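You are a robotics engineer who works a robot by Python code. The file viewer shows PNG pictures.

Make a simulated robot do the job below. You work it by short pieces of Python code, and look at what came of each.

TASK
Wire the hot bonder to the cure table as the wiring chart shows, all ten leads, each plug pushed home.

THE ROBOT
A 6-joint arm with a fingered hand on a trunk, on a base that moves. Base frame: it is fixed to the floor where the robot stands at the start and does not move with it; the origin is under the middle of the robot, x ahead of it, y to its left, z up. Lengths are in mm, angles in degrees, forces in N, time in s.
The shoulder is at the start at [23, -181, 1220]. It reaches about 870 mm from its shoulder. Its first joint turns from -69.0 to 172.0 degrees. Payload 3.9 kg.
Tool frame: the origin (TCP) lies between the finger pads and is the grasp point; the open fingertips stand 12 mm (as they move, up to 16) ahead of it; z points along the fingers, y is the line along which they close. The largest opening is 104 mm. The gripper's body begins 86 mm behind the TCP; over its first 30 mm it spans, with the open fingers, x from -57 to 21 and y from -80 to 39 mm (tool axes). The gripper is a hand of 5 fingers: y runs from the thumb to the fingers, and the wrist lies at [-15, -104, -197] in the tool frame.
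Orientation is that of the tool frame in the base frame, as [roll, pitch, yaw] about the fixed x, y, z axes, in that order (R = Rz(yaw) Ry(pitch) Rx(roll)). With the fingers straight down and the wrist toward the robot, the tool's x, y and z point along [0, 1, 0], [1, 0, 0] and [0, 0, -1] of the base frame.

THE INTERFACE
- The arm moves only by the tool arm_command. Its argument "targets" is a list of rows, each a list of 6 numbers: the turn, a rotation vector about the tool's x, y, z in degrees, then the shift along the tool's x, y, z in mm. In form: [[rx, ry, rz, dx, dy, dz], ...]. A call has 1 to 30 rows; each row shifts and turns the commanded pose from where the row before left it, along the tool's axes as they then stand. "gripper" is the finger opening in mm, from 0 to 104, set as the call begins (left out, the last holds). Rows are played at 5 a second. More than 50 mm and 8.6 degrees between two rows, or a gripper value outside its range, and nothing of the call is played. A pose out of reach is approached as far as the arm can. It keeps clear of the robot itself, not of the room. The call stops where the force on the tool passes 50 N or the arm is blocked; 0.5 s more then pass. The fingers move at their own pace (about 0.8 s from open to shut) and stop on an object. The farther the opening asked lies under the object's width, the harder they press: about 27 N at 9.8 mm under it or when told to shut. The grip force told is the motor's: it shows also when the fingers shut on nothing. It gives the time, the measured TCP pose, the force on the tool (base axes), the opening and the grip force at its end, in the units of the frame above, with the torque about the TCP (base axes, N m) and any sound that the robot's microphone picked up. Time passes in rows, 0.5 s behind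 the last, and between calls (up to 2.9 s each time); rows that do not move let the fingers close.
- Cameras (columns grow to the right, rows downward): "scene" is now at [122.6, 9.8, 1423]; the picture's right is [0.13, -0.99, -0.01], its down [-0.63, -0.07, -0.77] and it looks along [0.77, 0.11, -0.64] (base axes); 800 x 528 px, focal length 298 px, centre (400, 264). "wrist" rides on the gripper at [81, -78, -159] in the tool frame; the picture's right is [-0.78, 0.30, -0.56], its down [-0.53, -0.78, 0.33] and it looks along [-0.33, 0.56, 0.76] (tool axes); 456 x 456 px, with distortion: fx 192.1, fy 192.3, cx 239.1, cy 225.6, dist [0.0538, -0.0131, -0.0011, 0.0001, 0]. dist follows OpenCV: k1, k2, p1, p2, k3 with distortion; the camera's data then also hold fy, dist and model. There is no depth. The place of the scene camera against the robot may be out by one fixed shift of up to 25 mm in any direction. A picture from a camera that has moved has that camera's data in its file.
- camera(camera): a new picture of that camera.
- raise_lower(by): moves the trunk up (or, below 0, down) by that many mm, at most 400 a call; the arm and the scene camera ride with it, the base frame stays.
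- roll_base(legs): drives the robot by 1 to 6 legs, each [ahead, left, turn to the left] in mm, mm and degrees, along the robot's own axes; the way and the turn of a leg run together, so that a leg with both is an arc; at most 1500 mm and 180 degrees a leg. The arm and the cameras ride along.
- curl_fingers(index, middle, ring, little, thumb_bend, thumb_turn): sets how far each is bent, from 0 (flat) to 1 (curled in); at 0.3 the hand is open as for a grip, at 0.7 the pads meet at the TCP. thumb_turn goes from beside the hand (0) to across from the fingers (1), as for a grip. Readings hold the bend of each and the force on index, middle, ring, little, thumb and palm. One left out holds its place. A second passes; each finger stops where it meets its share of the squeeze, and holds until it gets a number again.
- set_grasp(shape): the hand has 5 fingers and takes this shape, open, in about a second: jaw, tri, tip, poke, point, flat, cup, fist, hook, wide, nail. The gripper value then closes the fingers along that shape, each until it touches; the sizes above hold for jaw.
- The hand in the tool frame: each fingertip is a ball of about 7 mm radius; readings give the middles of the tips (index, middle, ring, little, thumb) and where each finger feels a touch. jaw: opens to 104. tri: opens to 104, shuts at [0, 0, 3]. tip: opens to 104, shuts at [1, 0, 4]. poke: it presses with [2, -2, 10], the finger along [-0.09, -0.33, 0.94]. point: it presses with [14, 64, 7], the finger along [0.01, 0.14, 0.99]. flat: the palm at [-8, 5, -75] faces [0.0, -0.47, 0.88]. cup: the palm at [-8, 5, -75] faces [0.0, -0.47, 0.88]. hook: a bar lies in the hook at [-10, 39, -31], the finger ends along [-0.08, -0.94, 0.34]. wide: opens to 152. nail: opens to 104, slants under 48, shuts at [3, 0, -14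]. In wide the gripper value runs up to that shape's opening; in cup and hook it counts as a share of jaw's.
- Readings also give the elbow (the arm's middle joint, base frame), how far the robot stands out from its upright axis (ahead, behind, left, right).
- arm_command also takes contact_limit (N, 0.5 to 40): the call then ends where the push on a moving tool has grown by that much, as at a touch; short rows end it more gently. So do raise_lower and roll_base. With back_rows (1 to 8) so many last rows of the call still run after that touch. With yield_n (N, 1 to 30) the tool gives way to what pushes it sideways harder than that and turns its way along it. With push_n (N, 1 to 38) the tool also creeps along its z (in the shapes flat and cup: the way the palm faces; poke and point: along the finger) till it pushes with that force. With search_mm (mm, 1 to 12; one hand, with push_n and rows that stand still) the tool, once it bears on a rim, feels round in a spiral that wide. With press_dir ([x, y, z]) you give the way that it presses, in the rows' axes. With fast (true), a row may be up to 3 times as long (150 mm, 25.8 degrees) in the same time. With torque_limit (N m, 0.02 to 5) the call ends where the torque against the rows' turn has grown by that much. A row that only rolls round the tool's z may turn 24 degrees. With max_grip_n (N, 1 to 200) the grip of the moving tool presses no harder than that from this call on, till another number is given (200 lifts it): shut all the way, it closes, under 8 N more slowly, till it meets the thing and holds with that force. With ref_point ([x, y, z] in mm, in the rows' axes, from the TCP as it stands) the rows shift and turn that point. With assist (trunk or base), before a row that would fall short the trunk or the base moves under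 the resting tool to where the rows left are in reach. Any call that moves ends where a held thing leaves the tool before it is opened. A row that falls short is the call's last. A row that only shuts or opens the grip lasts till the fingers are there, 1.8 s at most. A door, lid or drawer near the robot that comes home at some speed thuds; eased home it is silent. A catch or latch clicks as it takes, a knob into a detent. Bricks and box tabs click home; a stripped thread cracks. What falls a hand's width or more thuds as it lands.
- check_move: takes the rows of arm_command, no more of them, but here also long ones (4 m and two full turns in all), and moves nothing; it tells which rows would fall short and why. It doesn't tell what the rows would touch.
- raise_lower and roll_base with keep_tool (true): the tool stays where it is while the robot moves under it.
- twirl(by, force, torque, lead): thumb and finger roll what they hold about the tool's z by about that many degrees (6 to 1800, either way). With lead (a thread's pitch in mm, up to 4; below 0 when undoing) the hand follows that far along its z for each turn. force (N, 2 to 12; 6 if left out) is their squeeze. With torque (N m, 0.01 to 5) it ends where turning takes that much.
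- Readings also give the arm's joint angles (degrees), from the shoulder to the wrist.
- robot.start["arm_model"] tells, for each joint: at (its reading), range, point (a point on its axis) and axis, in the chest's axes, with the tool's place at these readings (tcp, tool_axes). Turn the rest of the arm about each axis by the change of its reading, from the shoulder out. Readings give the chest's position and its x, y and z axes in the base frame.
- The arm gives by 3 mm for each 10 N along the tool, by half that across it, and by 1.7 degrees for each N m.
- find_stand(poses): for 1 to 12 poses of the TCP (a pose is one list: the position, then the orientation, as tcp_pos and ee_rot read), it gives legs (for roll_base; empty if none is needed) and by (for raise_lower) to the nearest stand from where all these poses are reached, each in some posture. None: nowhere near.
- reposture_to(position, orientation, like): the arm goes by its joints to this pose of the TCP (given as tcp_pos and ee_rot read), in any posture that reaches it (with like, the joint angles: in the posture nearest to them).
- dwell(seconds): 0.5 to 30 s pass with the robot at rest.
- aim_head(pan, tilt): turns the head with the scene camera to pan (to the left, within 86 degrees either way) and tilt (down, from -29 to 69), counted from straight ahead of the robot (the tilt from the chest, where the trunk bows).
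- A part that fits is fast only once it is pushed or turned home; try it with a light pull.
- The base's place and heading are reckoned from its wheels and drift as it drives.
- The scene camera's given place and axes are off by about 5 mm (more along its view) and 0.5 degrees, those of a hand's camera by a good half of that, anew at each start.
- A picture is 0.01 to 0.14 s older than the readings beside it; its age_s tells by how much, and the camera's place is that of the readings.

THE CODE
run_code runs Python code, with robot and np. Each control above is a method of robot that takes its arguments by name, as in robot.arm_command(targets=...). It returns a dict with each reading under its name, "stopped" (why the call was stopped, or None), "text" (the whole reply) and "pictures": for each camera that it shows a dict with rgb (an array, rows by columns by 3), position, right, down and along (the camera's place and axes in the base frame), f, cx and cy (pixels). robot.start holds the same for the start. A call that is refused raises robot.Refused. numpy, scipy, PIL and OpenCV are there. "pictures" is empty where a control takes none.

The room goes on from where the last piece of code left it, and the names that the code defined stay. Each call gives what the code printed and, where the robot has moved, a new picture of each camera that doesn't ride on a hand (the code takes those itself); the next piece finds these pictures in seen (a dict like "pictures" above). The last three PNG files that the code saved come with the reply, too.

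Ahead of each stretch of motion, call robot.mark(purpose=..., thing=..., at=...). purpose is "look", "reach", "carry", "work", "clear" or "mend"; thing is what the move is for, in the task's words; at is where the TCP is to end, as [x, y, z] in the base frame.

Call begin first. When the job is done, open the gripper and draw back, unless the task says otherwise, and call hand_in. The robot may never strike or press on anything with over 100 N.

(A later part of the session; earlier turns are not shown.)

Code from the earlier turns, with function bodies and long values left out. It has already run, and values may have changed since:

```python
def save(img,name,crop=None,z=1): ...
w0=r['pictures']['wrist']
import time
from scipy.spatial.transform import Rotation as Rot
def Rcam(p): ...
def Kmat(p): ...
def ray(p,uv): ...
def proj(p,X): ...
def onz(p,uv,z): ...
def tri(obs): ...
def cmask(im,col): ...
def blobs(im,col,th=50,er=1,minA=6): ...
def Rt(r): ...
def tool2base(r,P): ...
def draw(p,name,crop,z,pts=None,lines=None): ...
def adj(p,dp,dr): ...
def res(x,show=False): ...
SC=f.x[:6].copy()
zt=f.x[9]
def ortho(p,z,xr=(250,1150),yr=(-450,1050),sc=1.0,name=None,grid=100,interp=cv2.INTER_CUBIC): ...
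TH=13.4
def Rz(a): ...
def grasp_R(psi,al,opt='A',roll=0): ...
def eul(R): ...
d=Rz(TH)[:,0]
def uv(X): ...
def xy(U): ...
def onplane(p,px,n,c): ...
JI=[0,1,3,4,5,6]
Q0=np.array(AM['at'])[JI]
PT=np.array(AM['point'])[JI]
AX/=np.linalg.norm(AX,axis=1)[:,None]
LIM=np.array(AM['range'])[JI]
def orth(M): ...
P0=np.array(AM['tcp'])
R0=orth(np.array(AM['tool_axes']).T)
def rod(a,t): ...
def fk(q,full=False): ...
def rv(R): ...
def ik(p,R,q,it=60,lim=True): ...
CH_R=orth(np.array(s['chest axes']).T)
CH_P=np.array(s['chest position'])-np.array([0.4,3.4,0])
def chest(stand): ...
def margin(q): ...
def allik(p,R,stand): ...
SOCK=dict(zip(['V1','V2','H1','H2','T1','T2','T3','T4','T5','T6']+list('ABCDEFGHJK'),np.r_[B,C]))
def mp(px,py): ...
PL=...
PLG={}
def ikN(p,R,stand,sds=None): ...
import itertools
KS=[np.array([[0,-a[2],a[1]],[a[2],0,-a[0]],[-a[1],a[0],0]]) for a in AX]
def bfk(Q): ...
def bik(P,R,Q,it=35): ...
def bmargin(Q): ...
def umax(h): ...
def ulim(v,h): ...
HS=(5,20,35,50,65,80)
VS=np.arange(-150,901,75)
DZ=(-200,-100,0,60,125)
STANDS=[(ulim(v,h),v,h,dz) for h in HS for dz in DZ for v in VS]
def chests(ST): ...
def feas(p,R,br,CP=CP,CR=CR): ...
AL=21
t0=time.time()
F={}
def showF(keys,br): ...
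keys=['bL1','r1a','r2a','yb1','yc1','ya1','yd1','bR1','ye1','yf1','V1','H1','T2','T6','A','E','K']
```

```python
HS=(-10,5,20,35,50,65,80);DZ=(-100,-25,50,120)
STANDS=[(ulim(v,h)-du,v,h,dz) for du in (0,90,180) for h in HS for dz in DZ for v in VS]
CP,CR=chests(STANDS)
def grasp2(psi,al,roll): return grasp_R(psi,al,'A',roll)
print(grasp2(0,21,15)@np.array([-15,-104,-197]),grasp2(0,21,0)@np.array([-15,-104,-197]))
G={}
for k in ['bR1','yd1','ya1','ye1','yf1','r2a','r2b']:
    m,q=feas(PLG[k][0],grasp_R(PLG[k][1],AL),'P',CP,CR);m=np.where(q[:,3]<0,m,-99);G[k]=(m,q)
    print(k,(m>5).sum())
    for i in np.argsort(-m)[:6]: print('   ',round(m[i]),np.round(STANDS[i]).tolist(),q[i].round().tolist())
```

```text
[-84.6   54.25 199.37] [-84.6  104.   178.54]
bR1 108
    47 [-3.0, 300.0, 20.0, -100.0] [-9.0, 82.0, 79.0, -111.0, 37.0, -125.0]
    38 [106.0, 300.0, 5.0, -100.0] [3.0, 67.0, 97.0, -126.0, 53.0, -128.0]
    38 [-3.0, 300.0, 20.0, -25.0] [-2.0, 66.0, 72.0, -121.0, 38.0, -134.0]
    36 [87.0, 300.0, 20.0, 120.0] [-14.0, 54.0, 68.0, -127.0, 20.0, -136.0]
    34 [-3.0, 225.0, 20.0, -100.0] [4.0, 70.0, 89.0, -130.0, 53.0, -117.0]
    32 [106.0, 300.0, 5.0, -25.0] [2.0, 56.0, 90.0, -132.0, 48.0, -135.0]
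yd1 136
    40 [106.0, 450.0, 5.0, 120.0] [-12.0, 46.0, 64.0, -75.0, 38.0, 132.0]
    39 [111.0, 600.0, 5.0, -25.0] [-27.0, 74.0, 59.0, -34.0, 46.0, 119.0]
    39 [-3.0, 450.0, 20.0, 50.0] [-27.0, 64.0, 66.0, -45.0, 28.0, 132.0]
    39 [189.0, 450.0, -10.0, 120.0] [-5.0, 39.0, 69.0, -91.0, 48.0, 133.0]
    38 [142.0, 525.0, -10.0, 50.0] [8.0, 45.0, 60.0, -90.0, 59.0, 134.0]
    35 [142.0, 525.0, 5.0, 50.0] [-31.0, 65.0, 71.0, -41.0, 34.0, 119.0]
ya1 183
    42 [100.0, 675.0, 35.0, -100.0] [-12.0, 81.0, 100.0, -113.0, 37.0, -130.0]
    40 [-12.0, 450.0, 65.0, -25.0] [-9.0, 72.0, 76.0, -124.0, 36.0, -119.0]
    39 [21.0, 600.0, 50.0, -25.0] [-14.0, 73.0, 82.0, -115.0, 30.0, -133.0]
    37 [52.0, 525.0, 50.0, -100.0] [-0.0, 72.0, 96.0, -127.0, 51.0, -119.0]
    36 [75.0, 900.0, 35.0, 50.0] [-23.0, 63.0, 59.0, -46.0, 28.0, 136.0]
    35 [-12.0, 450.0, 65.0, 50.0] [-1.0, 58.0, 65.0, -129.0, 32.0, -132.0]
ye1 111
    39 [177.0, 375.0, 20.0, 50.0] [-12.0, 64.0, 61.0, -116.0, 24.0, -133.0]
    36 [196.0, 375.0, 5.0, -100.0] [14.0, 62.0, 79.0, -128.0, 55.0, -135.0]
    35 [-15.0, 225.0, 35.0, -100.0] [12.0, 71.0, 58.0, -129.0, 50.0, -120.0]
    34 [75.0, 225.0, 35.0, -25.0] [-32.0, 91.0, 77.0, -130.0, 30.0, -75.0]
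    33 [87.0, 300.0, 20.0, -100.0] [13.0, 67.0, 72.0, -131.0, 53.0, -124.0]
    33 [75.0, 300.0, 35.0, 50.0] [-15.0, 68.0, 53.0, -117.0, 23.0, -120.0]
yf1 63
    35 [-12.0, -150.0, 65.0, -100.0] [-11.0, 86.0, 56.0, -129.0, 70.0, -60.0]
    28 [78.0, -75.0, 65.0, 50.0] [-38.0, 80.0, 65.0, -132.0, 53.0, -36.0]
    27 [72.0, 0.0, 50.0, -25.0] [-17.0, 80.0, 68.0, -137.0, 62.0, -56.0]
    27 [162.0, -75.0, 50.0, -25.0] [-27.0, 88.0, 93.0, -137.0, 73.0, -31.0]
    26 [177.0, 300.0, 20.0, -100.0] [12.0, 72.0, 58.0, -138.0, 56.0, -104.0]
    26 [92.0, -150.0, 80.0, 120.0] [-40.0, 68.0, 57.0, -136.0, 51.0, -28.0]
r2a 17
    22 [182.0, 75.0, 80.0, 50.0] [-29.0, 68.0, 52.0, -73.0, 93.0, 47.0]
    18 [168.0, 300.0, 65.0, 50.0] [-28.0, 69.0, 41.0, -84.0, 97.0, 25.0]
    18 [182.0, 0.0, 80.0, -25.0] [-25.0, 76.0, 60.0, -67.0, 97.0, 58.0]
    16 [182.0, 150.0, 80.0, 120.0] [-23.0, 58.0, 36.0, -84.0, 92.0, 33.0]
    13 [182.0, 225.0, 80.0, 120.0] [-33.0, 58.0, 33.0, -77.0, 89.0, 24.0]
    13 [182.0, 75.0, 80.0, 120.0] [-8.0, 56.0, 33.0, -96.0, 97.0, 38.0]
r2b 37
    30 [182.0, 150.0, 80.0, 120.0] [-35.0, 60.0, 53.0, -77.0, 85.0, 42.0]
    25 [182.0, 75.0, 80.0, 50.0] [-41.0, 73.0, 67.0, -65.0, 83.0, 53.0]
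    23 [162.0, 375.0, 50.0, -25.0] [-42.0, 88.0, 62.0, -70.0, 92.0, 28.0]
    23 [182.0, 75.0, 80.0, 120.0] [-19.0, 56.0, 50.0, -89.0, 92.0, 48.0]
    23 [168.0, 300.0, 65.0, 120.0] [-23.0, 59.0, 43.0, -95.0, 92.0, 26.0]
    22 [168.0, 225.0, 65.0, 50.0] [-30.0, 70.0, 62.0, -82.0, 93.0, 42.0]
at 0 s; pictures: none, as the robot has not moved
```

```python
rng=np.random.default_rng(0);FS=[];t0=time.time()
def legs2stand(legs,x=0.4,y=3.4,h=-0.1):
    for a,l,t in legs:
        hh=np.radians(h+t/2);k=1 if t==0 else np.sin(np.radians(t/2))/np.radians(t/2)
        x+=k*(a*np.cos(hh)-l*np.sin(hh));y+=k*(a*np.sin(hh)+l*np.cos(hh));h+=t
    return x,y,h
while time.time()-t0<100:
    U=[rng.uniform(930,1120),rng.uniform(-300,500),rng.uniform(850,1000)]
    r=robot.find_stand(poses=[list(map(float,xy(U)))+eul(grasp_R(TH+rng.uniform(60,130),0))])
    if r.get('legs'):
        x,y,h=legs2stand(r['legs']);FS.append((round(h-TH),round(uv([x,y,0])[0]),round(uv([x,y,0])[1]),r['by']))
print(len(FS))
for h in sorted(set(f[0] for f in FS)): print(h,sorted(set((f[1],f[2],f[3]) for f in FS if f[0]==h),reverse=True)[:7])
```

```text
138
-14 [(628, 1010, 0.0), (628, 1010, -100.0), (628, 1010, -200.0), (556, 1027, 0.0)]
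2 [(237, 24, -200.0)]
16 [(220, -49, -100.0), (220, -49, -200.0), (217, 260, -200.0)]
46 [(202, -122, -100.0), (200, 187, -100.0), (200, 187, -200.0), (182, 114, -100.0), (182, 114, -200.0), (179, 423, -100.0), (179, 423, -200.0)]
76 [(202, -122, -100.0), (202, -122, -200.0)]
at 0 s; pictures: scene
```

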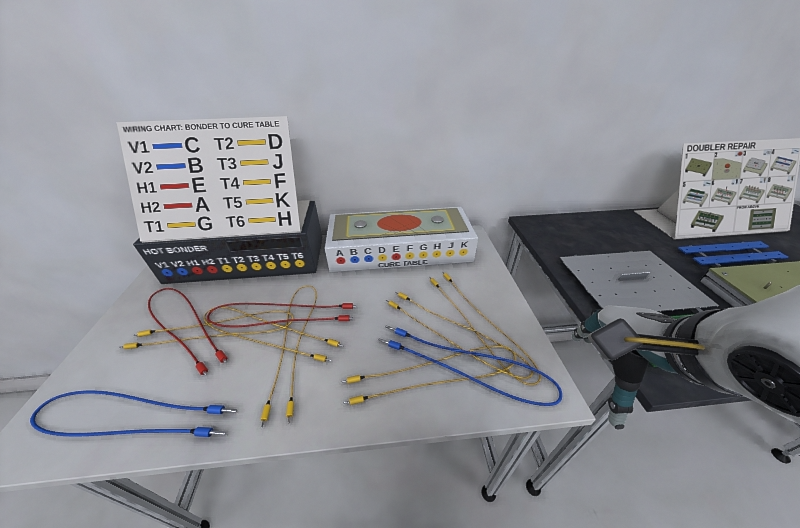

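```python
LOG=[]
def brief(r,*extra):
    ks=['t','stopped','tcp_pos','ee_rot','wrist_force','width','gripper_force']+list(extra)
    print({k:r.get(k) for k in ks})
robot.mark(purpose='reach',thing='red lead plug',at=[float(v) for v in PLG['r2b'][0]])
cur=robot.set_grasp(shape='tip');print(cur['text'])
w1=robot.camera(camera='wrist')['pictures']['wrist'];s1=robot.camera(camera='scene')['pictures']['scene']
tips=tool2base(cur,cur['fingertips'])
draw(w1,'a.png',(190,170,350,360),6,proj(w1,tips))
draw(s1,'b.png',(560,270,800,450),5,proj(adj(s1,SC[:3],SC[3:]),tips));
```

```text
t: 0.9
tcp_pos: [385.7, -224.1, 1064.7]
ee_rot: [-179.9, -0.1, 89.9]
wrist_force: [-0.5, -0.6, 0.2]
moment: [-0.01, 0.0, 0.0]
width: 103.1
gripper_force: 0.1
shape: tip
bend: [0.31, 0.9, 0.92, 0.92, 0.3, 0.97]
finger forces: [0.0, 0.0, 0.0, 0.0, 0.1, 0.0]
fingertips: [[1.6, 57.9, 2.7], [-9.7, -4.0, -41.8], [-24.7, -8.3, -49.5], [-35.9, -8.4, -54.4], [0.4, -58.7, 1.7]]
joint angles: [36.0, 46.3, 0.0, 132.5, -127.4, 114.8, -147.5]
elbow: [170.3, -419.6, 1046.7]
trunk travel left (down, up): [-325.0, 132.0]
robot x, y, heading: [0.4, 3.4, -0.1]
stands out: [453.0, 284.0, 284.0, 503.0]
chest position: [-16.9, -4.1, 1220.4]
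chest axes: [[0.9988, 0.0002, -0.0482], [0.0, 1.0, 0.0031], [0.0482, -0.0031, 0.9988]]
head pan, tilt: [7.4, 36.7]
at 1 s; pictures: scene, a.png, b.png
```

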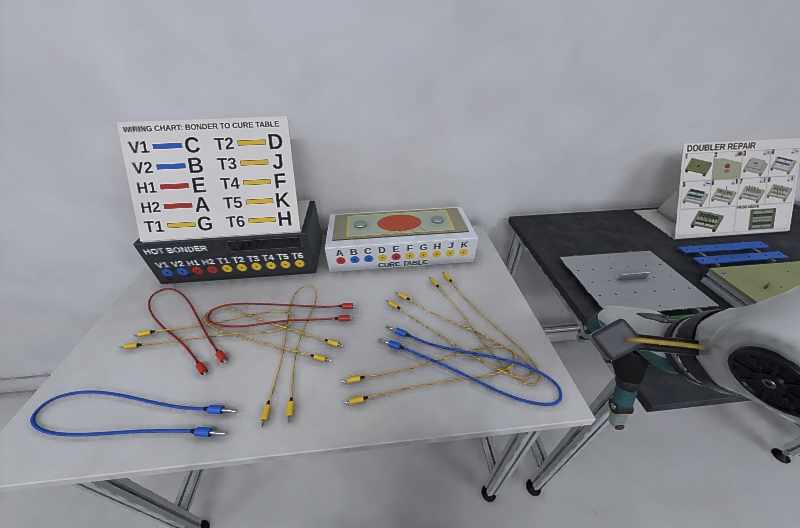

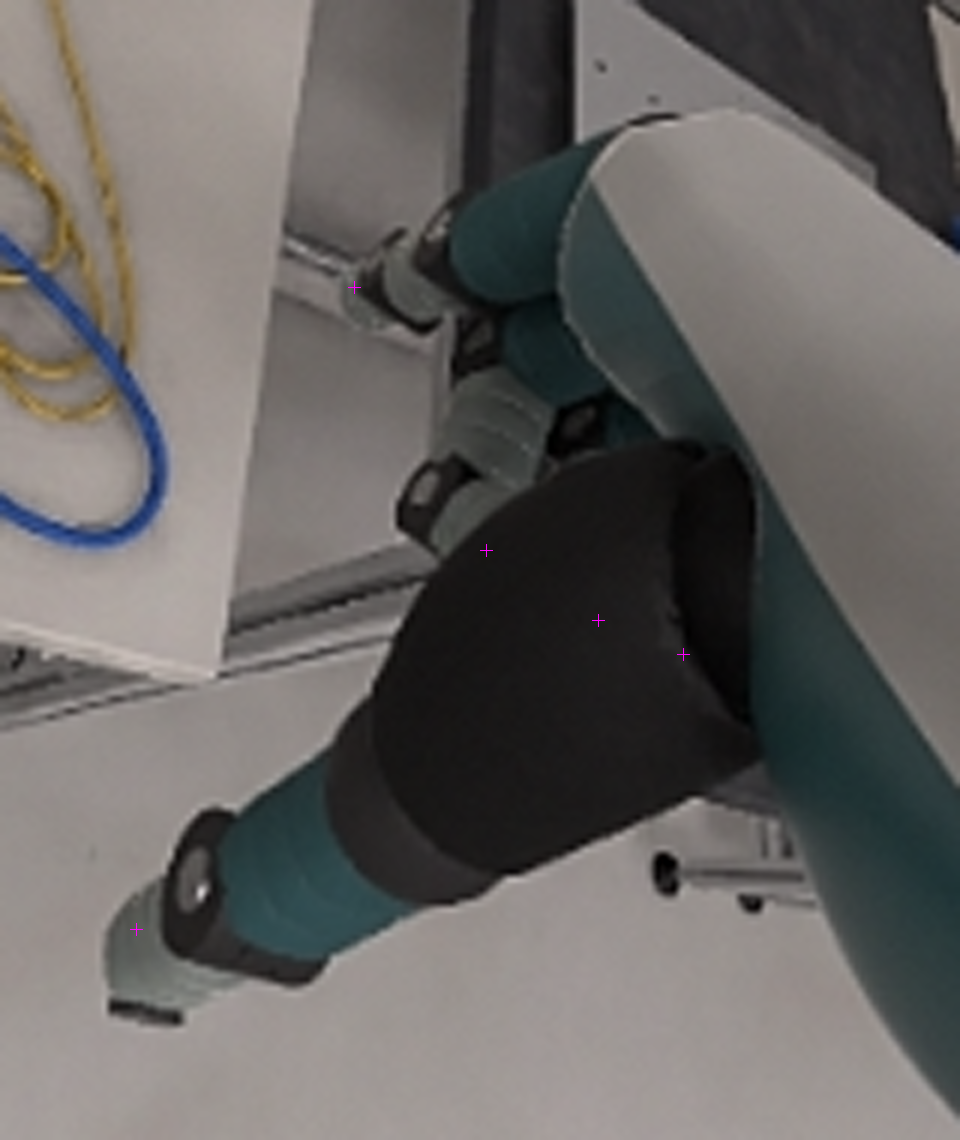

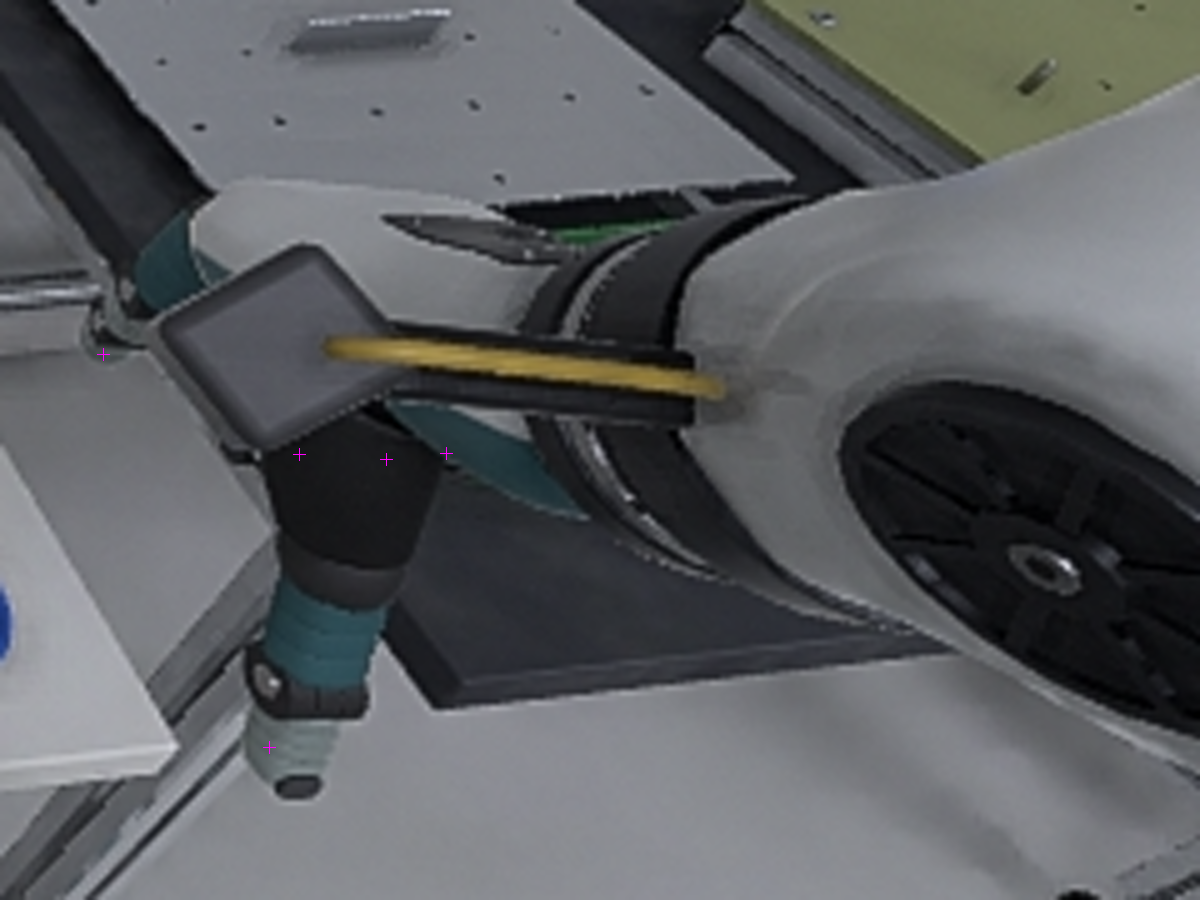

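```python
AL=25
ZT=792.;ZS=834.6
TF=np.array([0.,0.,TH])          # base = Rz(TF[2]) table + TF[:2]
def T2B(p,R=None):
    M=Rz(TF[2]);q=np.array(p,float)@M.T+np.r_[TF[:2],0]
    return q if R is None else (q,M@R)
def B2T(p,R=None):
    M=Rz(TF[2]);q=(np.array(p,float)-np.r_[TF[:2],0])@M
    return q if R is None else (q,M.T@R)
def camT(p):
    q=dict(p);pos,R=B2T(p['position'],Rcam(p));q['position']=pos;q['right'],q['down'],q['along']=R.T;return q
def pose(r=None):
    r=r or cur;return B2T(r['tcp_pos'],Rt(r))
def stand_now():
    x,y,h=cur['robot x, y, heading'];p=B2T([x,y,0]);return (p[0],p[1],h-TF[2],cur['chest position'][2]-1220.4)
def q_now(): return np.array(cur['joint angles'])[JI]
def chestT(st):
    Rb=Rz(st[2]);return np.array([st[0],st[1],0])+Rb@CH_P+np.array([0,0,st[3]]),Rb@CH_R
def chest_now(): return B2T(cur['chest position'],orth(np.array(cur['chest axes']).T))
SK={k:uv(v) for k,v in SOCK.items()}
PG={k:(uv(v[0]),(v[1]-TH+180)%360-180) for k,v in PLG.items()}
def boxd(P,lo,hi):
    q=np.maximum(np.array(lo)-P,P-np.array(hi));return np.linalg.norm(np.maximum(q,0),axis=-1)+np.minimum(q.max(-1),0)
ca=np.radians(30);CHR=np.array([[np.cos(ca),0,-np.sin(ca)],[0,1,0],[np.sin(ca),0,np.cos(ca)]])
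def obst(P):
    a=boxd(P,(902,180,780),(1120,670,946));b=boxd(P,(903,-355,780),(1120,140,895));t=boxd(P,(362,-455,740),(1125,770,ZT))
    c=boxd((P-np.array([910,0,946]))@CHR.T,(0,198,0),(200,655,325))
    return np.minimum(np.minimum(a,b),np.minimum(c,t))
def spheres(Q):
    p,R,pts,axs=bfk(Q);S=[];rad=[]
    w=pts[:,4];x5=w-61.8*axs[:,4]
    def seg(a,b,r,n):
        for t in np.linspace(0,1,n): S.append(a+(b-a)*t);rad.append(r)
    seg(pts[:,1],pts[:,2],65,4);seg(pts[:,2],pts[:,3],60,2);seg(pts[:,3],x5,55,4);seg(x5-10*axs[:,4],w+15*axs[:,4],52,3);seg(w,w+100*axs[:,5],48,3)
    S.append(p+R@np.array([85,-85,-168.]));rad.append(32)
    return np.stack(S,1),np.array(rad)
def clear(Q,cp,cR):
    S,rad=spheres(Q)
    S=(np.einsum('nij,nkj->nki',cR,S)+cp[:,None]) if cR.ndim==3 else S@cR.T+cp
    return (obst(S)-rad).min(1)
def umax(h): return float(np.interp(abs(h),[0,16,35,90],[215,203,186,186]))
def mkstands(hs,vs,dzs,dus=(0,)):
    ST=[(ulim(v,h)-du,float(v),float(h),float(dz)) for du in dus for h in hs for dz in dzs for v in vs];return ST
def evalst(ST,poses,br):
    c=[chestT(t) for t in ST];cp=np.array([a for a,b in c]);cR=np.array([b for a,b in c]);M=[];QQ=[];CL=[]
    for p,R in poses:
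        m,q=feas(p,R,br[0],cp,cR)
        if br=='P-': m=np.where(q[:,3]<0,m,-99)
        M.append(m);QQ.append(q);CL.append(clear(q,cp,cR))
    return np.array(M).T,np.stack(QQ,1),np.array(CL).T
def best(ST,poses,br,n=6,show=True):
    M,QQ,CL=evalst(ST,poses,br);sc=np.minimum(M.min(1),CL.min(1)*1.0+5);o=np.argsort(-sc)[:n]
    if show:
        for i in o: print(np.round(ST[i]).tolist(),'m',M[i].round().tolist(),'cl',CL[i].round().tolist(),QQ[i].round().astype(int).tolist())
    return [(ST[i],sc[i],QQ[i]) for i in o]
def pickpose(k,up=0): return (PG[k][0]+[0,0,4+up],grasp_R(PG[k][1],AL))
def inspose(k,back=0,roll=0,up=0): return (SK[k]+[-22-back,0,up],grasp_R(0,AL,'A',roll))
ST=mkstands(range(35,91,10),range(0,451,30),(-50,0,50,100))
best(ST,[pickpose('r2b'),pickpose('r2b',80),pickpose('r2a'),inspose('A'),inspose('A',70)],'P-');
print()
best(ST,[pickpose('r2b'),pickpose('r2b',80),pickpose('r2a'),inspose('A',0,12),inspose('A',70,12)],'P-');
```

```text
[186.0, 0.0, 85.0, 100.0] m [17.0, 27.0, 13.0, 21.0, 19.0] cl [33.0, 69.0, 12.0, 28.0, 82.0] [[-13, 56, 50, -91, 98, 57], [-36, 75, 67, -63, 88, 62], [-3, 56, 33, -98, 102, 47], [-12, 65, 64, -143, 90, -14], [-20, 66, 79, -139, 96, -2]]
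[186.0, 90.0, 75.0, 100.0] m [15.0, 23.0, 11.0, 16.0, 20.0] cl [36.0, 72.0, 12.0, 28.0, 82.0] [[-13, 56, 54, -97, 100, 53], [-33, 74, 70, -72, 92, 60], [-3, 56, 39, -104, 104, 44], [-13, 64, 70, -148, 90, -18], [-22, 65, 85, -144, 95, -5]]
[186.0, 210.0, 65.0, 100.0] m [15.0, 25.0, 11.0, 17.0, 21.0] cl [43.0, 82.0, 9.0, 28.0, 82.0] [[-16, 58, 56, -101, 100, 45], [-41, 79, 72, -71, 88, 50], [-3, 57, 39, -110, 104, 35], [-18, 67, 73, -147, 82, -21], [-30, 71, 88, -143, 85, -6]]
[186.0, 330.0, 55.0, 100.0] m [13.0, 20.0, 10.0, 15.0, 21.0] cl [49.0, 92.0, 6.0, 28.0, 82.0] [[-12, 59, 50, -110, 102, 32], [-35, 77, 66, -82, 95, 39], [5, 56, 30, -124, 104, 20], [-19, 68, 70, -149, 74, -29], [-36, 76, 86, -143, 74, -11]]
[186.0, 60.0, 75.0, 100.0] m [12.0, 15.0, 9.0, 10.0, 14.0] cl [35.0, 68.0, 12.0, 28.0, 82.0] [[-6, 53, 52, -102, 103, 55], [-19, 67, 68, -82, 100, 64], [4, 53, 36, -109, 106, 45], [-5, 60, 68, -154, 94, -21], [-14, 60, 84, -150, 100, -9]]
[186.0, 180.0, 65.0, 100.0] m [12.0, 17.0, 9.0, 11.0, 15.0] cl [42.0, 77.0, 10.0, 28.0, 82.0] [[-10, 55, 55, -105, 103, 47], [-26, 71, 70, -83, 98, 55], [2, 55, 39, -114, 106, 37], [-11, 63, 73, -153, 87, -24], [-22, 65, 88, -149, 92, -10]]

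[186.0, 0.0, 85.0, 100.0] m [17.0, 27.0, 13.0, 37.0, 28.0] cl [33.0, 69.0, 12.0, 49.0, 98.0] [[-13, 56, 50, -91, 98, 57], [-36, 75, 67, -63, 88, 62], [-3, 56, 33, -98, 102, 47], [-29, 74, 69, -124, 72, -5], [-38, 78, 84, -123, 73, 11]]
[186.0, 90.0, 75.0, 100.0] m [15.0, 23.0, 11.0, 34.0, 28.0] cl [36.0, 72.0, 12.0, 49.0, 98.0] [[-13, 56, 54, -97, 100, 53], [-33, 74, 70, -72, 92, 60], [-3, 56, 39, -104, 104, 44], [-28, 74, 73, -130, 71, -8], [-38, 79, 88, -128, 72, 8]]
[186.0, 210.0, 65.0, 100.0] m [15.0, 25.0, 11.0, 32.0, 13.0] cl [43.0, 82.0, 9.0, 49.0, 98.0] [[-16, 58, 56, -101, 100, 45], [-41, 79, 72, -71, 88, 50], [-3, 57, 39, -110, 104, 35], [-34, 77, 74, -129, 63, -13], [-53, 90, 89, -125, 57, 11]]
[186.0, 60.0, 75.0, 100.0] m [12.0, 15.0, 9.0, 28.0, 29.0] cl [35.0, 68.0, 12.0, 49.0, 98.0] [[-6, 53, 52, -102, 103, 55], [-19, 67, 68, -82, 100, 64], [4, 53, 36, -109, 106, 45], [-18, 68, 72, -136, 78, -12], [-27, 71, 87, -135, 81, 3]]
[186.0, 180.0, 65.0, 100.0] m [12.0, 17.0, 9.0, 29.0, 28.0] cl [42.0, 77.0, 10.0, 49.0, 98.0] [[-10, 55, 55, -105, 103, 47], [-26, 71, 70, -83, 98, 55], [2, 55, 39, -114, 106, 37], [-24, 72, 75, -135, 70, -16], [-38, 79, 90, -133, 70, 2]]
[186.0, 300.0, 55.0, 100.0] m [10.0, 14.0, 9.0, 29.0, 20.0] cl [48.0, 89.0, 7.0, 49.0, 98.0] [[-8, 56, 52, -113, 105, 35], [-25, 72, 67, -90, 101, 43], [8, 55, 33, -126, 106, 24], [-25, 73, 71, -135, 62, -26], [-46, 86, 87, -131, 57, -1]]
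at 1 s; pictures: none, as the robot has not moved
```

```python
from scipy.spatial.transform import Slerp
def fl(v): return [round(float(x),3) for x in v]
def leg_to(u,v,h):
    s_=stand_now();t=h-s_[2];k=1 if abs(t)<1e-6 else np.sin(np.radians(t/2))/np.radians(t/2)
    a=Rz(s_[2]+t/2).T@np.array([u-s_[0],v-s_[1],0])/k
    return fl([a[0],a[1],t])
def leg_path(s_,leg,n=20):
    out=[]
    for f_ in np.linspace(0,1,n):
        t=leg[2]*f_;k=1 if abs(t)<1e-6 else np.sin(np.radians(t/2))/np.radians(t/2)
        a=Rz(s_[2]+t/2)@np.array([leg[0],leg[1],0])*f_*k;out.append((s_[0]+a[0],s_[1]+a[1],s_[2]+t,s_[3]))
    return out
def leg_check(legs):
    s_=stand_now();worst=-1e9;cl=1e9
    for leg in legs:
        P=leg_path(s_,leg)
        for t in P:
            worst=max(worst,t[0]-ulim(t[1],t[2]));cl=min(cl,clear(q_now()[None],*chestT(t))[0])
        s_=P[-1]
    return round(worst,1),round(cl)
leg=leg_to(184,225,65);print(leg,leg_check([leg]))
cur=robot.roll_base(legs=[leg]);brief(cur,'robot x, y, heading')
if cur['stopped'] is None:
    cur=robot.raise_lower(by=90);brief(cur,'chest position','chest axes','joint angles','trunk travel left (down, up)')
    cur=robot.aim_head(pan=-62,tilt=44);brief(cur,'head pan, tilt')
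print(stand_now())
```

```text
[282.613, 130.289, 78.5] (np.float64(-2.0), 188)
{'t': 8.4, 'stopped': "stopped in leg 1: the robot was blocked (the scanner: something stands in the base's way); the commanded pose is now the measured one", 'tcp_pos': [516.7, 412.1, 1065.2], 'ee_rot': [-179.9, -0.1, 150.4], 'wrist_force': [-0.9, 0.1, 1.0], 'width': 104.1, 'gripper_force': 0.1, 'robot x, y, heading': [132.4, 186.6, 60.5]}
(np.float64(172.03968506693388), np.float64(150.83655645124696), np.float64(47.1), 1.199999999999818)
at 8 s; pictures: scene
```

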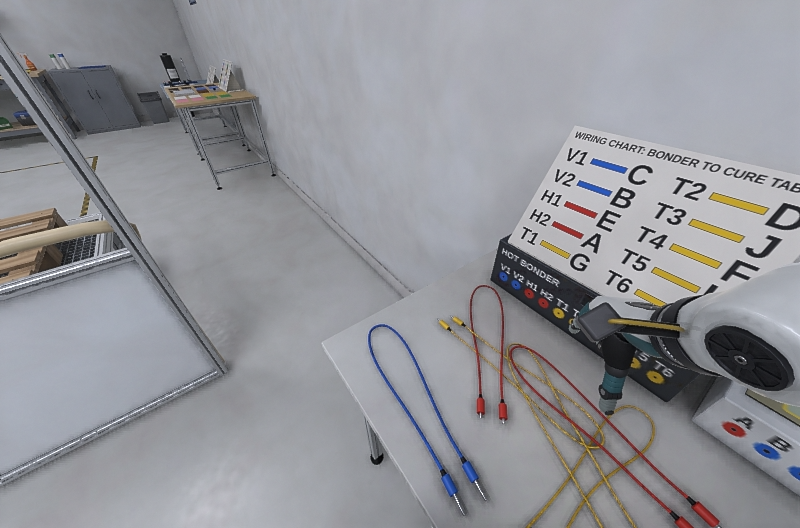

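```python
print(cur['text'])
def shot(c): return robot.camera(camera=c)['pictures'][c]
s2=shot('scene');w2=shot('wrist')
def sceneT(p):
    h=cur['robot x, y, heading'][2]
    return camT(adj(p,Rz(h)@SC[:3],SC[3:]))
S2=sceneT(s2)
print('partition',onz(S2,[(225,372),(0,484)],10),'leg',onz(S2,(376,460),20),'corner',onz(S2,(322,343),ZT),onz(S2,(437,527),ZT))
save(w2['rgb'],'a.png',None,2.5)
```

```text
t: 8.4
tcp_pos: [516.7, 412.1, 1065.2]
ee_rot: [-179.9, -0.1, 150.4]
wrist_force: [-0.9, 0.1, 1.0]
moment: [0.02, -0.02, 0.0]
width: 104.1
gripper_force: 0.1
shape: tip
bend: [0.3, 0.93, 0.95, 0.96, 0.3, 0.97]
finger forces: [0.1, 0.0, 0.0, 0.0, 0.0, 0.1]
fingertips: [[-0.2, 58.5, 2.2], [-9.0, -3.8, -47.2], [-24.6, -6.9, -55.2], [-36.1, -8.1, -62.0], [-0.3, -60.4, 2.8]]
joint angles: [36.1, 46.1, 0.0, 132.5, -127.5, 115.0, -147.5]
elbow: [581.9, 129.7, 1043.9]
trunk travel left (down, up): [-325.0, 132.0]
robot x, y, heading: [132.4, 186.6, 60.5]
stands out: [454.0, 312.0, 284.0, 503.0]
chest position: [127.3, 170.6, 1221.6]
chest axes: [[0.4911, 0.8697, -0.0482], [-0.8707, 0.4918, 0.0031], [0.0264, 0.0405, 0.9988]]
head pan, tilt: [7.4, 36.7]
stops so far: 1
stopped in leg 1: the robot was blocked (the scanner: something stands in the base's way); the commanded pose is now the measured one
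partition [[  -7.56 1479.03   10.  ]
 [-842.59 1477.42   10.  ]] leg [422.08 672.74  20.  ] corner [357.47 754.64 792.  ] [361.72 307.54 792.  ]
at 8 s; pictures: a.png
```

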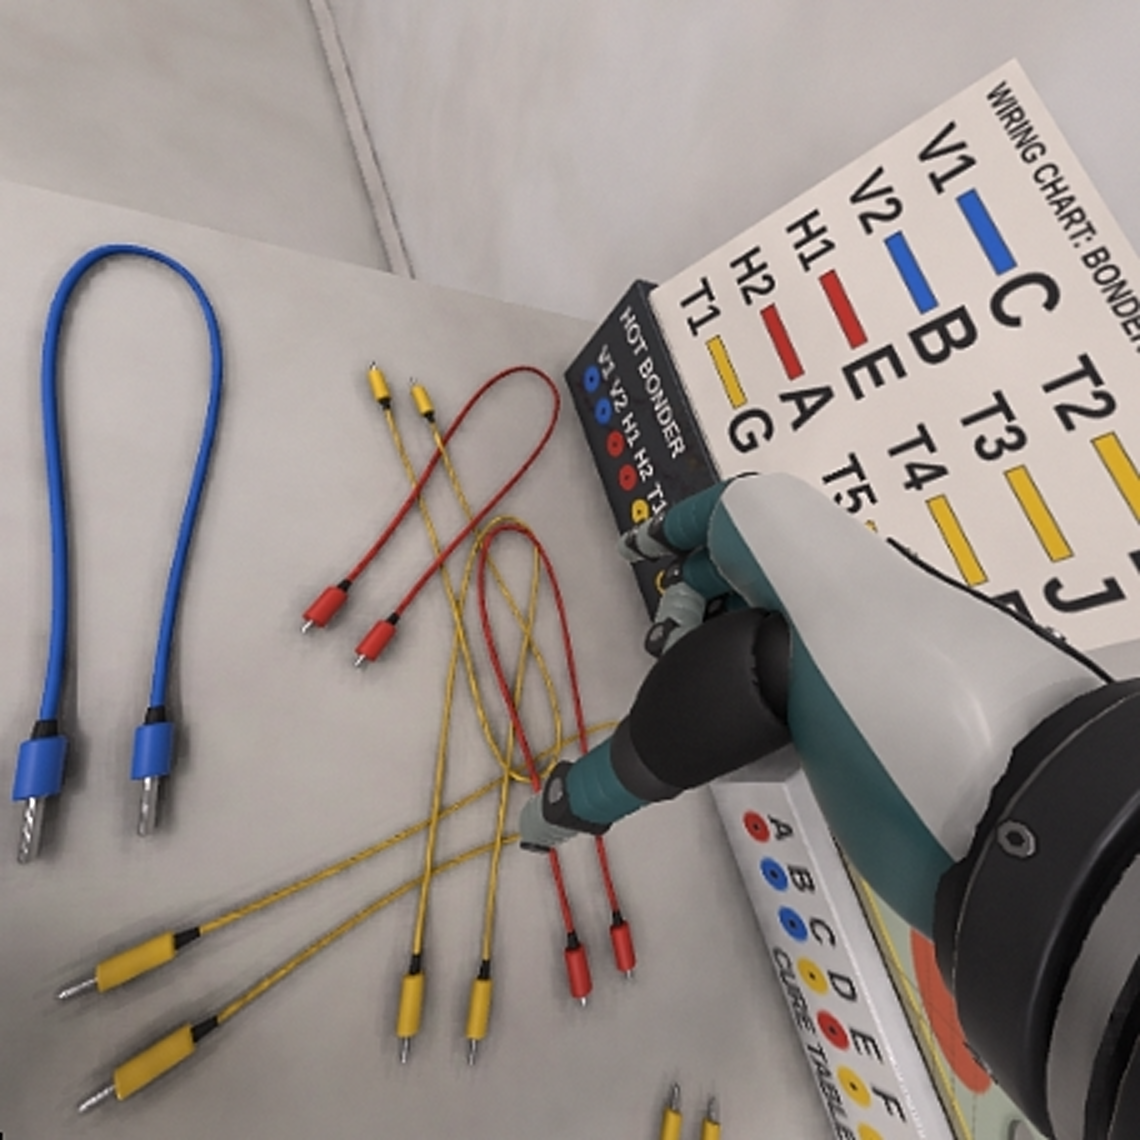

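```python
robot.mark(purpose='look',thing='table and leads',at=cur['tcp_pos'])
cur=robot.aim_head(pan=-55,tilt=50);brief(cur,'head pan, tilt')
s3=shot('scene');S3=sceneT(s3);print(S3['position'])
save(s3['rgb'],'a.png',None,2)
```

```text
{'t': 10.1, 'stopped': None, 'tcp_pos': [516.7, 412.1, 1065.2], 'ee_rot': [-179.9, -0.2, 150.4], 'wrist_force': [0.8, 0.0, -0.1], 'width': 104.1, 'gripper_force': 0.0, 'head pan, tilt': [-54.9, 50.1]}
[ 284.18  156.48 1419.54]
at 10 s; pictures: scene, a.png
```

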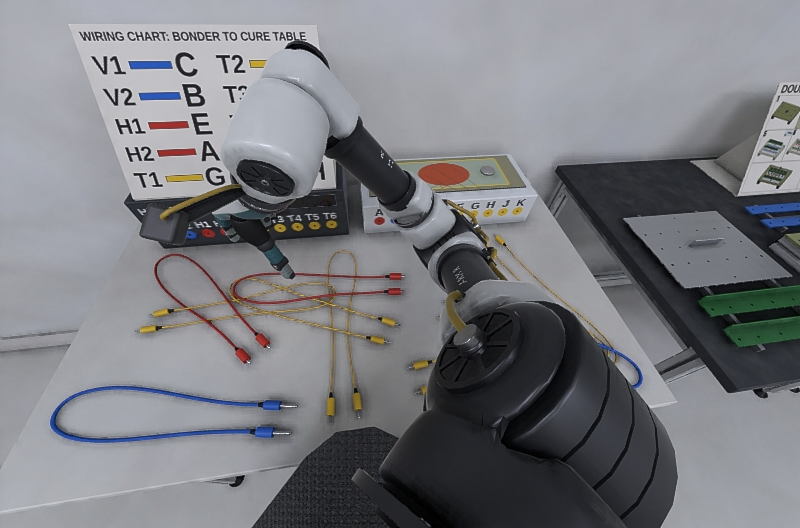

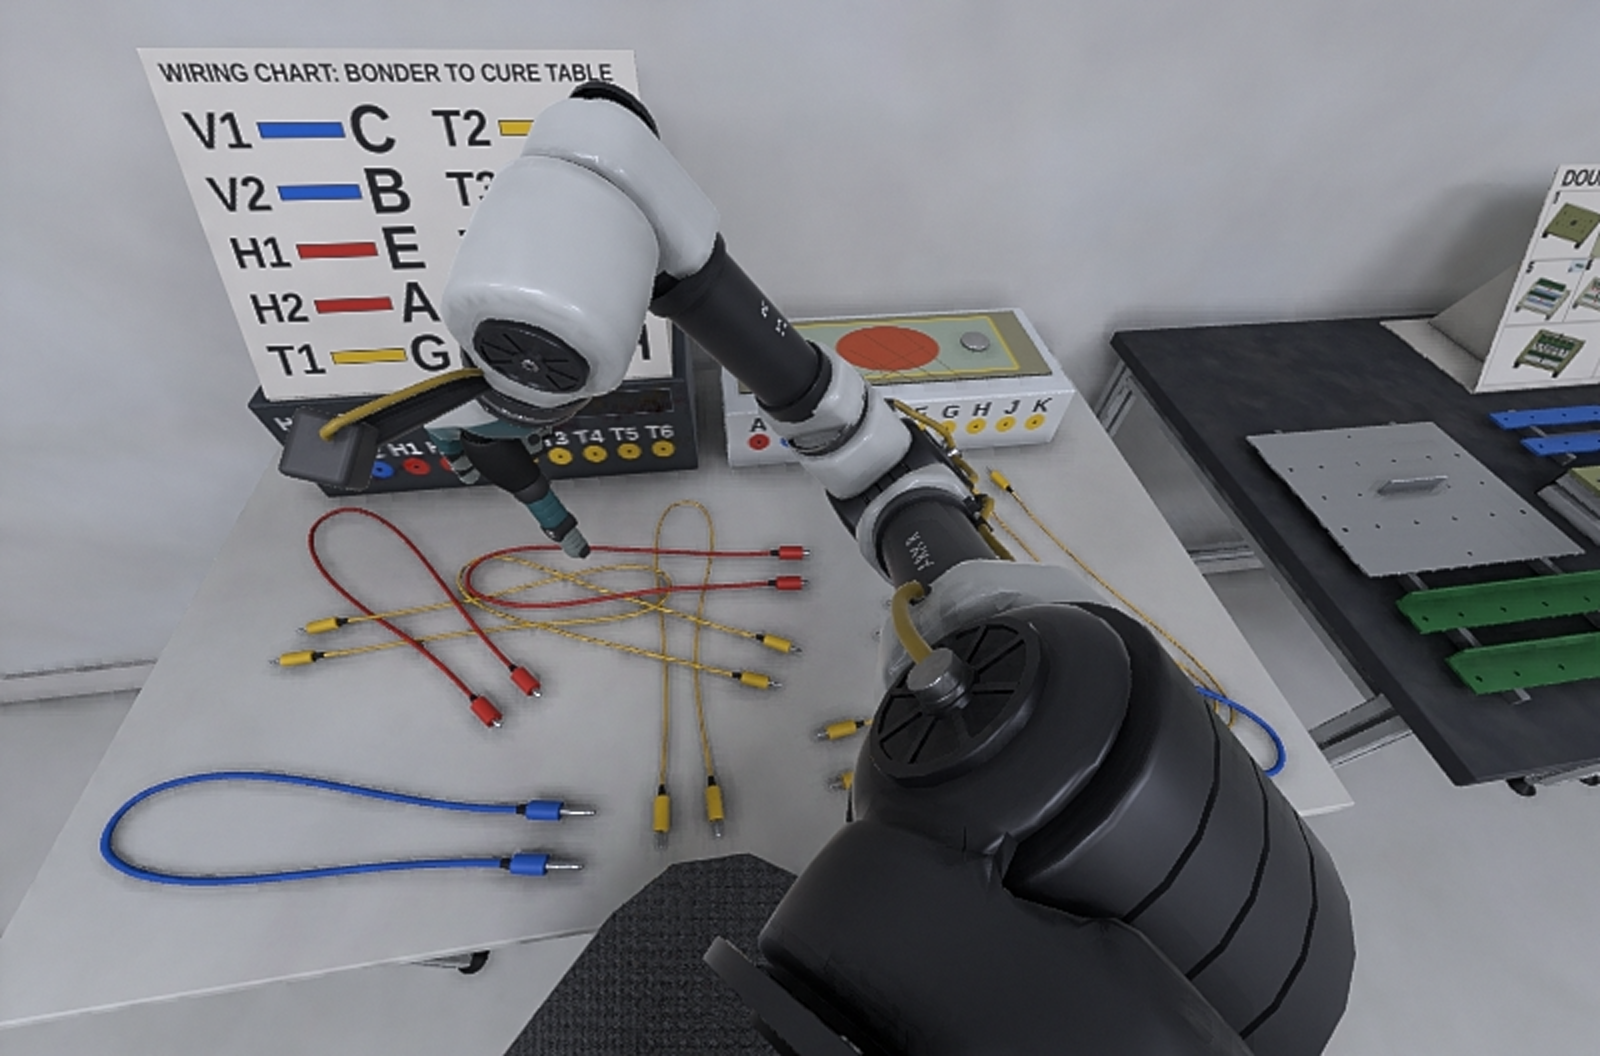

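```python
out=[(252,527),(280,490),(305,458),(335,432),(373,427),(398,437)]
st=stand_now()
for z in (850,950,1050,1100,1150,1200):
    P=onz(S3,out,z);Pr=(P-[st[0],st[1],0])@Rz(st[2]);print(z,Pr[:,:2].round().ravel(),'umax',P[:,0].max().round())
W0=camT(w0);W2=camT(w2)
for c in 'yrb': print(c,[(float(a),float(b),n) for a,b,n in blobs(w2['rgb'],c) if n>35])
FS=[];t0=time.time()
while time.time()-t0<60:
    U=[rng.uniform(930,1120),rng.uniform(-300,500),rng.uniform(850,1100)]
    r=robot.find_stand(poses=[list(map(float,xy(U)))+eul(grasp_R(TH+rng.uniform(60,180),0))])
    if r.get('legs'):
        x,y,h=legs2stand(r['legs'],*cur['robot x, y, heading']);FS.append((round(h-TH),round(uv([x,y,0])[0]),round(uv([x,y,0])[1]),r['by']))
for h in sorted(set(f[0] for f in FS)): print(h,sorted(set((f[1],f[2],f[3]) for f in FS if f[0]==h),reverse=True)[:7])
```

```text
850 [ 211.   56.  212.    5.  211.  -45.  197. -100.  150. -142.  107. -155.] umax 379.0
950 [ 188.   32.  189.  -10.  188.  -51.  177.  -96.  138. -131.  103. -141.] umax 363.0
1050 [ 165.    9.  166.  -24.  165.  -57.  156.  -92.  126. -120.   98. -128.] umax 346.0
1100 [ 154.   -3.  154.  -32.  154.  -60.  146.  -90.  120. -114.   96. -121.] umax 338.0
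1150 [ 142.  -15.  143.  -39.  142.  -63.  136.  -88.  114. -109.   93. -115.] umax 329.0
1200 [ 131.  -27.  131.  -46.  131.  -65.  126.  -86.  107. -103.   91. -108.] umax 321.0
y [(290.1, 148.5, 192), (150.8, 153.1, 86), (168.1, 159.1, 73), (446.9, 186.1, 278), (414.7, 204.9, 381), (382.1, 215.8, 331), (255.8, 203.7, 50), (181.8, 254.9, 205), (210.7, 253.1, 67), (193.0, 288.0, 48), (176.0, 304.0, 69), (223.1, 297.7, 42), (203.3, 309.0, 69), (170.4, 347.1, 245), (199.4, 331.2, 96), (123.0, 351.8, 313), (196.5, 354.0, 51), (53.6, 384.1, 370), (324.6, 390.1, 117), (163.7, 401.9, 215), (191.1, 403.3, 195), (364.0, 398.5, 39), (371.5, 416.1, 70), (60.7, 424.5, 395), (341.1, 434.1, 142), (268.2, 449.4, 80), (283.9, 451.6, 41), (346.2, 451.9, 40)]
r [(336.8, 123.2, 197), (312.3, 136.4, 165), (245.6, 177.0, 48), (250.5, 190.5, 44), (129.8, 241.9, 140), (149.9, 255.6, 124), (302.0, 330.4, 66), (248.8, 378.6, 120), (377.4, 405.9, 535), (230.8, 388.5, 142), (332.7, 411.6, 97)]
b [(394.0, 92.5, 260), (364.0, 108.7, 219), (22.5, 191.1, 1034), (74.7, 201.6, 689), (236.1, 151.4, 37), (241.0, 163.9, 40), (59.7, 299.6, 283), (14.4, 306.7, 389), (318.8, 371.7, 37)]
-13 [(777, 1022, 0.0), (671, 1018, -100.0)]
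32 [(176, 45, -200.0)]
47 [(777, 1022, 0.0), (184, -167, -100.0), (184, -167, -200.0), (180, -61, -100.0), (180, -61, -200.0), (176, 45, -100.0), (176, 45, -200.0)]
62 [(671, 1018, 100.0), (671, 1018, 0.0), (184, -167, -100.0), (184, -167, -200.0), (180, -61, -100.0), (176, 45, -100.0), (172, 151, -100.0)]
77 [(172, 151, 0.0), (172, 151, -100.0)]
at 10 s; pictures: scene
```

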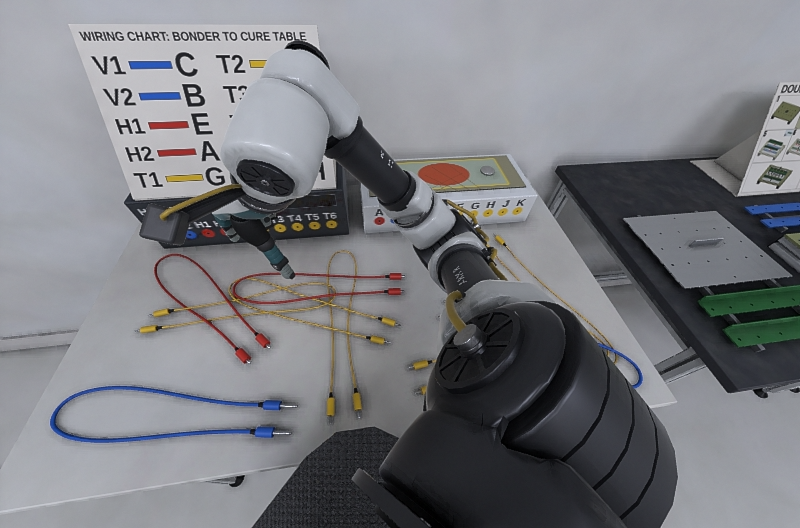

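```python
def umax(h): return float(np.interp(abs(h),[0,16,35,65,90],[195,178,160,162,175]))
ST=mkstands(range(45,91,10),range(0,451,30),(0,40,80,120))
best(ST,[pickpose('r2b'),pickpose('r2b',70),pickpose('r2a'),inspose('A',0,10),inspose('A',70,10)],'P-',8);
```

```text
[172.0, 0.0, 85.0, 80.0] m [16.0, 26.0, 11.0, 36.0, 23.0] cl [33.0, 64.0, 12.0, 48.0, 95.0] [[-14, 59, 50, -88, 99, 56], [-37, 77, 65, -61, 89, 60], [-3, 59, 33, -96, 104, 46], [-30, 77, 67, -121, 73, -7], [-43, 85, 83, -116, 71, 11]]
[167.0, 90.0, 75.0, 80.0] m [13.0, 20.0, 9.0, 36.0, 25.0] cl [38.0, 67.0, 11.0, 48.0, 95.0] [[-12, 59, 53, -95, 102, 52], [-30, 75, 67, -72, 95, 58], [0, 58, 36, -104, 106, 42], [-26, 76, 71, -128, 73, -12], [-41, 84, 86, -122, 71, 7]]
[167.0, 60.0, 75.0, 80.0] m [10.0, 12.0, 7.0, 28.0, 32.0] cl [36.0, 63.0, 11.0, 48.0, 95.0] [[-4, 56, 51, -101, 105, 54], [-17, 68, 64, -83, 103, 61], [7, 55, 34, -111, 108, 43], [-16, 70, 70, -136, 80, -15], [-27, 75, 86, -132, 82, 0]]
[161.0, 300.0, 55.0, 80.0] m [7.0, 8.0, 6.0, 27.0, 19.0] cl [49.0, 84.0, 6.0, 48.0, 95.0] [[-4, 58, 48, -115, 108, 32], [-17, 70, 61, -96, 107, 40], [15, 56, 26, -132, 108, 20], [-19, 73, 68, -137, 66, -31], [-47, 90, 84, -126, 56, -4]]
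[162.0, 180.0, 65.0, 80.0] m [9.0, 12.0, 6.0, 29.0, 28.0] cl [43.0, 73.0, 9.0, 48.0, 95.0] [[-7, 57, 52, -106, 106, 45], [-21, 71, 65, -86, 103, 52], [7, 56, 34, -117, 109, 34], [-20, 73, 71, -135, 73, -21], [-38, 83, 87, -129, 70, -1]]
[167.0, 30.0, 75.0, 80.0] m [7.0, 6.0, 6.0, 21.0, 25.0] cl [36.0, 61.0, 11.0, 48.0, 95.0] [[3, 53, 48, -107, 108, 54], [-6, 63, 61, -92, 109, 63], [15, 53, 30, -117, 109, 43], [-6, 65, 68, -143, 86, -19], [-17, 68, 84, -139, 90, -5]]
[167.0, 150.0, 75.0, 120.0] m [18.0, 26.0, 5.0, 32.0, 18.0] cl [44.0, 76.0, 8.0, 48.0, 95.0] [[-17, 57, 46, -96, 97, 43], [-38, 72, 63, -71, 89, 49], [-2, 56, 25, -107, 100, 31], [-34, 73, 66, -128, 63, -12], [-48, 80, 83, -126, 62, 7]]
[172.0, 60.0, 85.0, 120.0] m [21.0, 20.0, 5.0, 28.0, 17.0] cl [41.0, 72.0, 10.0, 48.0, 95.0] [[-20, 57, 46, -87, 94, 48], [-46, 74, 63, -60, 83, 52], [-7, 56, 25, -97, 99, 37], [-38, 74, 65, -121, 64, -6], [-49, 81, 81, -120, 63, 12]]
at 10 s; pictures: none, as the robot has not moved
```

```python
best([(164,145,73,95)],[pickpose('r2b'),pickpose('r2b',70),pickpose('r2a'),inspose('A',0,10),inspose('A',70,10)],'P-',8);
robot.mark(purpose='reach',thing='red lead plug',at=fl(T2B(PG['r2b'][0])))
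leg=leg_to(163,145,73);print(leg,leg_check([leg]))
cur=robot.roll_base(legs=[leg]);brief(cur,'robot x, y, heading')
if cur['stopped'] is None:
    cur=robot.raise_lower(by=95);brief(cur,'chest position','chest axes','joint angles','trunk travel left (down, up)')
print(stand_now())
```

```text
[164, 145, 73, 95] m [16.0, 26.0, 11.0, 32.0, 11.0] cl [43.0, 74.0, 10.0, 48.0, 95.0] [[-16, 59, 51, -95, 99, 46], [-39, 77, 66, -68, 89, 51], [-3, 58, 32, -106, 104, 36], [-34, 77, 69, -125, 65, -12], [-55, 92, 85, -117, 57, 11]]
[-9.652, 4.961, 25.9] (np.float64(11.2), 189)
{'t': 12.0, 'stopped': None, 'tcp_pos': [365.7, 555.0, 1065.5], 'ee_rot': [-179.8, -0.2, 177.5], 'wrist_force': [-0.8, -0.5, 0.4], 'width': 104.1, 'gripper_force': 0.0, 'robot x, y, heading': [124.6, 176.2, 87.4]}
{'t': 14.5, 'stopped': "the arm was blocked (the scanner: something stands in the trunk's way); the commanded pose is now the measured one", 'tcp_pos': [365.0, 553.7, 1106.4], 'ee_rot': [-179.8, -0.3, 177.4], 'wrist_force': [-0.7, 0.1, 0.9], 'width': 104.1, 'gripper_force': 0.0, 'chest position': [126.1, 155.2, 1265.3], 'chest axes': [[0.0445, 0.9987, -0.0228], [-0.999, 0.0446, 0.0031], [0.0041, 0.0227, 0.9997]], 'joint angles': [34.5, 44.8, 0.0, 131.5, -129.2, 114.9, -149.0], 'trunk travel left (down, up)': [-367.0, 90.0]}
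(np.float64(162.04185502056131), np.float64(142.52732096512366), np.float64(73.89999999999999), 44.899999999999864)
at 15 s; pictures: scene
```

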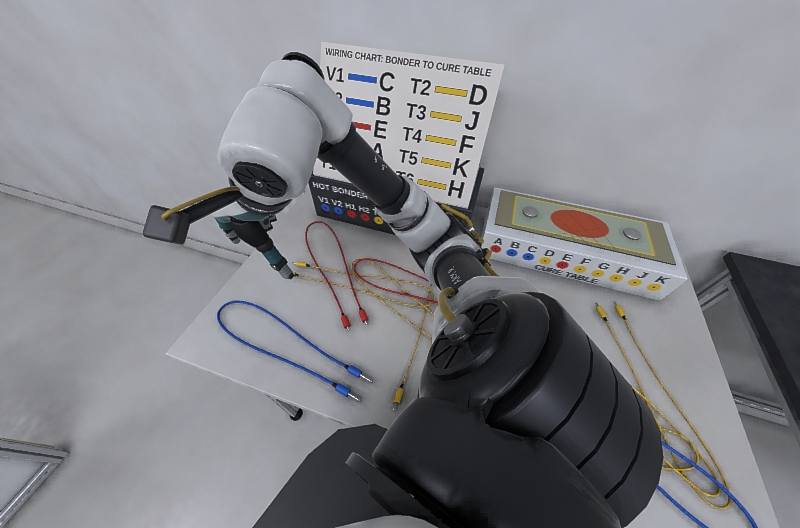

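```python
print(cur['text'])
def chestT(st):
    dz=st[3];pit=np.clip(2.76-dz*(2.76-1.31)/45,0,8);Rb=Rz(st[2])
    Rl=Rot.from_euler('y',pit-2.76,degrees=True).as_matrix()@CH_R
    return np.array([st[0],st[1],0])+Rb@(CH_P+[(pit-2.76)*2.5,0,0])+np.array([0,0,st[3]]),Rb@Rl
print(chestT(stand_now()),chest_now())
def ikseq(poses,q=None,ch=None):
    cp,cR=ch or chest_now();q=q_now() if q is None else q;Q=[];E=[]
    for p,R in poses:
        q,n=ik(cR.T@(p-cp),cR.T@R,q,80,lim=False);Q.append(q);E.append(n)
    return np.array(Q),np.array(E)
ps=[pickpose('r2b',70),pickpose('r2b'),pickpose('r2a'),inspose('A',70,10),inspose('A',0,10)]
Q,E=ikseq(ps,[-39,77,66,-68,89,51]);print(Q,E,clear(Q,*chest_now()))
w3=shot('wrist');save(w3['rgb'],'a.png',None,2)
```

```text
t: 14.5
tcp_pos: [365.0, 553.7, 1106.4]
ee_rot: [-179.8, -0.3, 177.4]
wrist_force: [-0.7, 0.1, 0.9]
moment: [0.02, 0.03, 0.03]
width: 104.1
gripper_force: 0.0
shape: tip
bend: [0.3, 0.93, 0.95, 0.96, 0.3, 0.97]
finger forces: [0.0, 0.0, 0.0, 0.0, 0.0, 0.0]
fingertips: [[-0.2, 58.5, 2.2], [-9.0, -3.8, -47.2], [-24.6, -6.9, -55.2], [-36.1, -8.1, -62.0], [-0.3, -60.4, 2.8]]
joint angles: [34.5, 44.8, 0.0, 131.5, -129.2, 114.9, -149.0]
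elbow: [545.2, 329.9, 1082.7]
trunk travel left (down, up): [-367.0, 90.0]
robot x, y, heading: [124.6, 176.2, 87.3]
stands out: [453.0, 317.0, 295.0, 497.0]
chest position: [126.1, 155.2, 1265.3]
chest axes: [[0.0445, 0.9987, -0.0228], [-0.999, 0.0446, 0.0031], [0.0041, 0.0227, 0.9997]]
head pan, tilt: [-54.9, 50.1]
stops so far: 2
stopped: the arm was blocked (the scanner: something stands in the trunk's way); the commanded pose is now the measured one
(array([ 163.47,  120.45, 1265.3 ]), array([[ 0.28, -0.96,  0.01],
       [ 0.96,  0.28,  0.02],
       [-0.02,  0.  ,  1.  ]])) (array([ 158.63,  121.75, 1265.3 ]), array([[ 0.27, -0.96,  0.01],
       [ 0.96,  0.27,  0.02],
       [-0.02,  0.  ,  1.  ]]))
[[ -40.61   78.07   70.33  -68.     89.53   57.23]
 [ -30.45   69.38   59.35  -78.93   95.33   49.71]
 [ -15.79   65.33   42.6   -90.84  104.06   41.23]
 [ -49.52   86.6    91.85 -119.69   65.69   12.16]
 [ -51.17   94.73   73.86 -106.25   57.9    -3.95]] [ 53.11   0.01   0.   100.35  75.35] [46.24 39.87 10.93 53.21 39.05]
at 15 s; pictures: a.png
```

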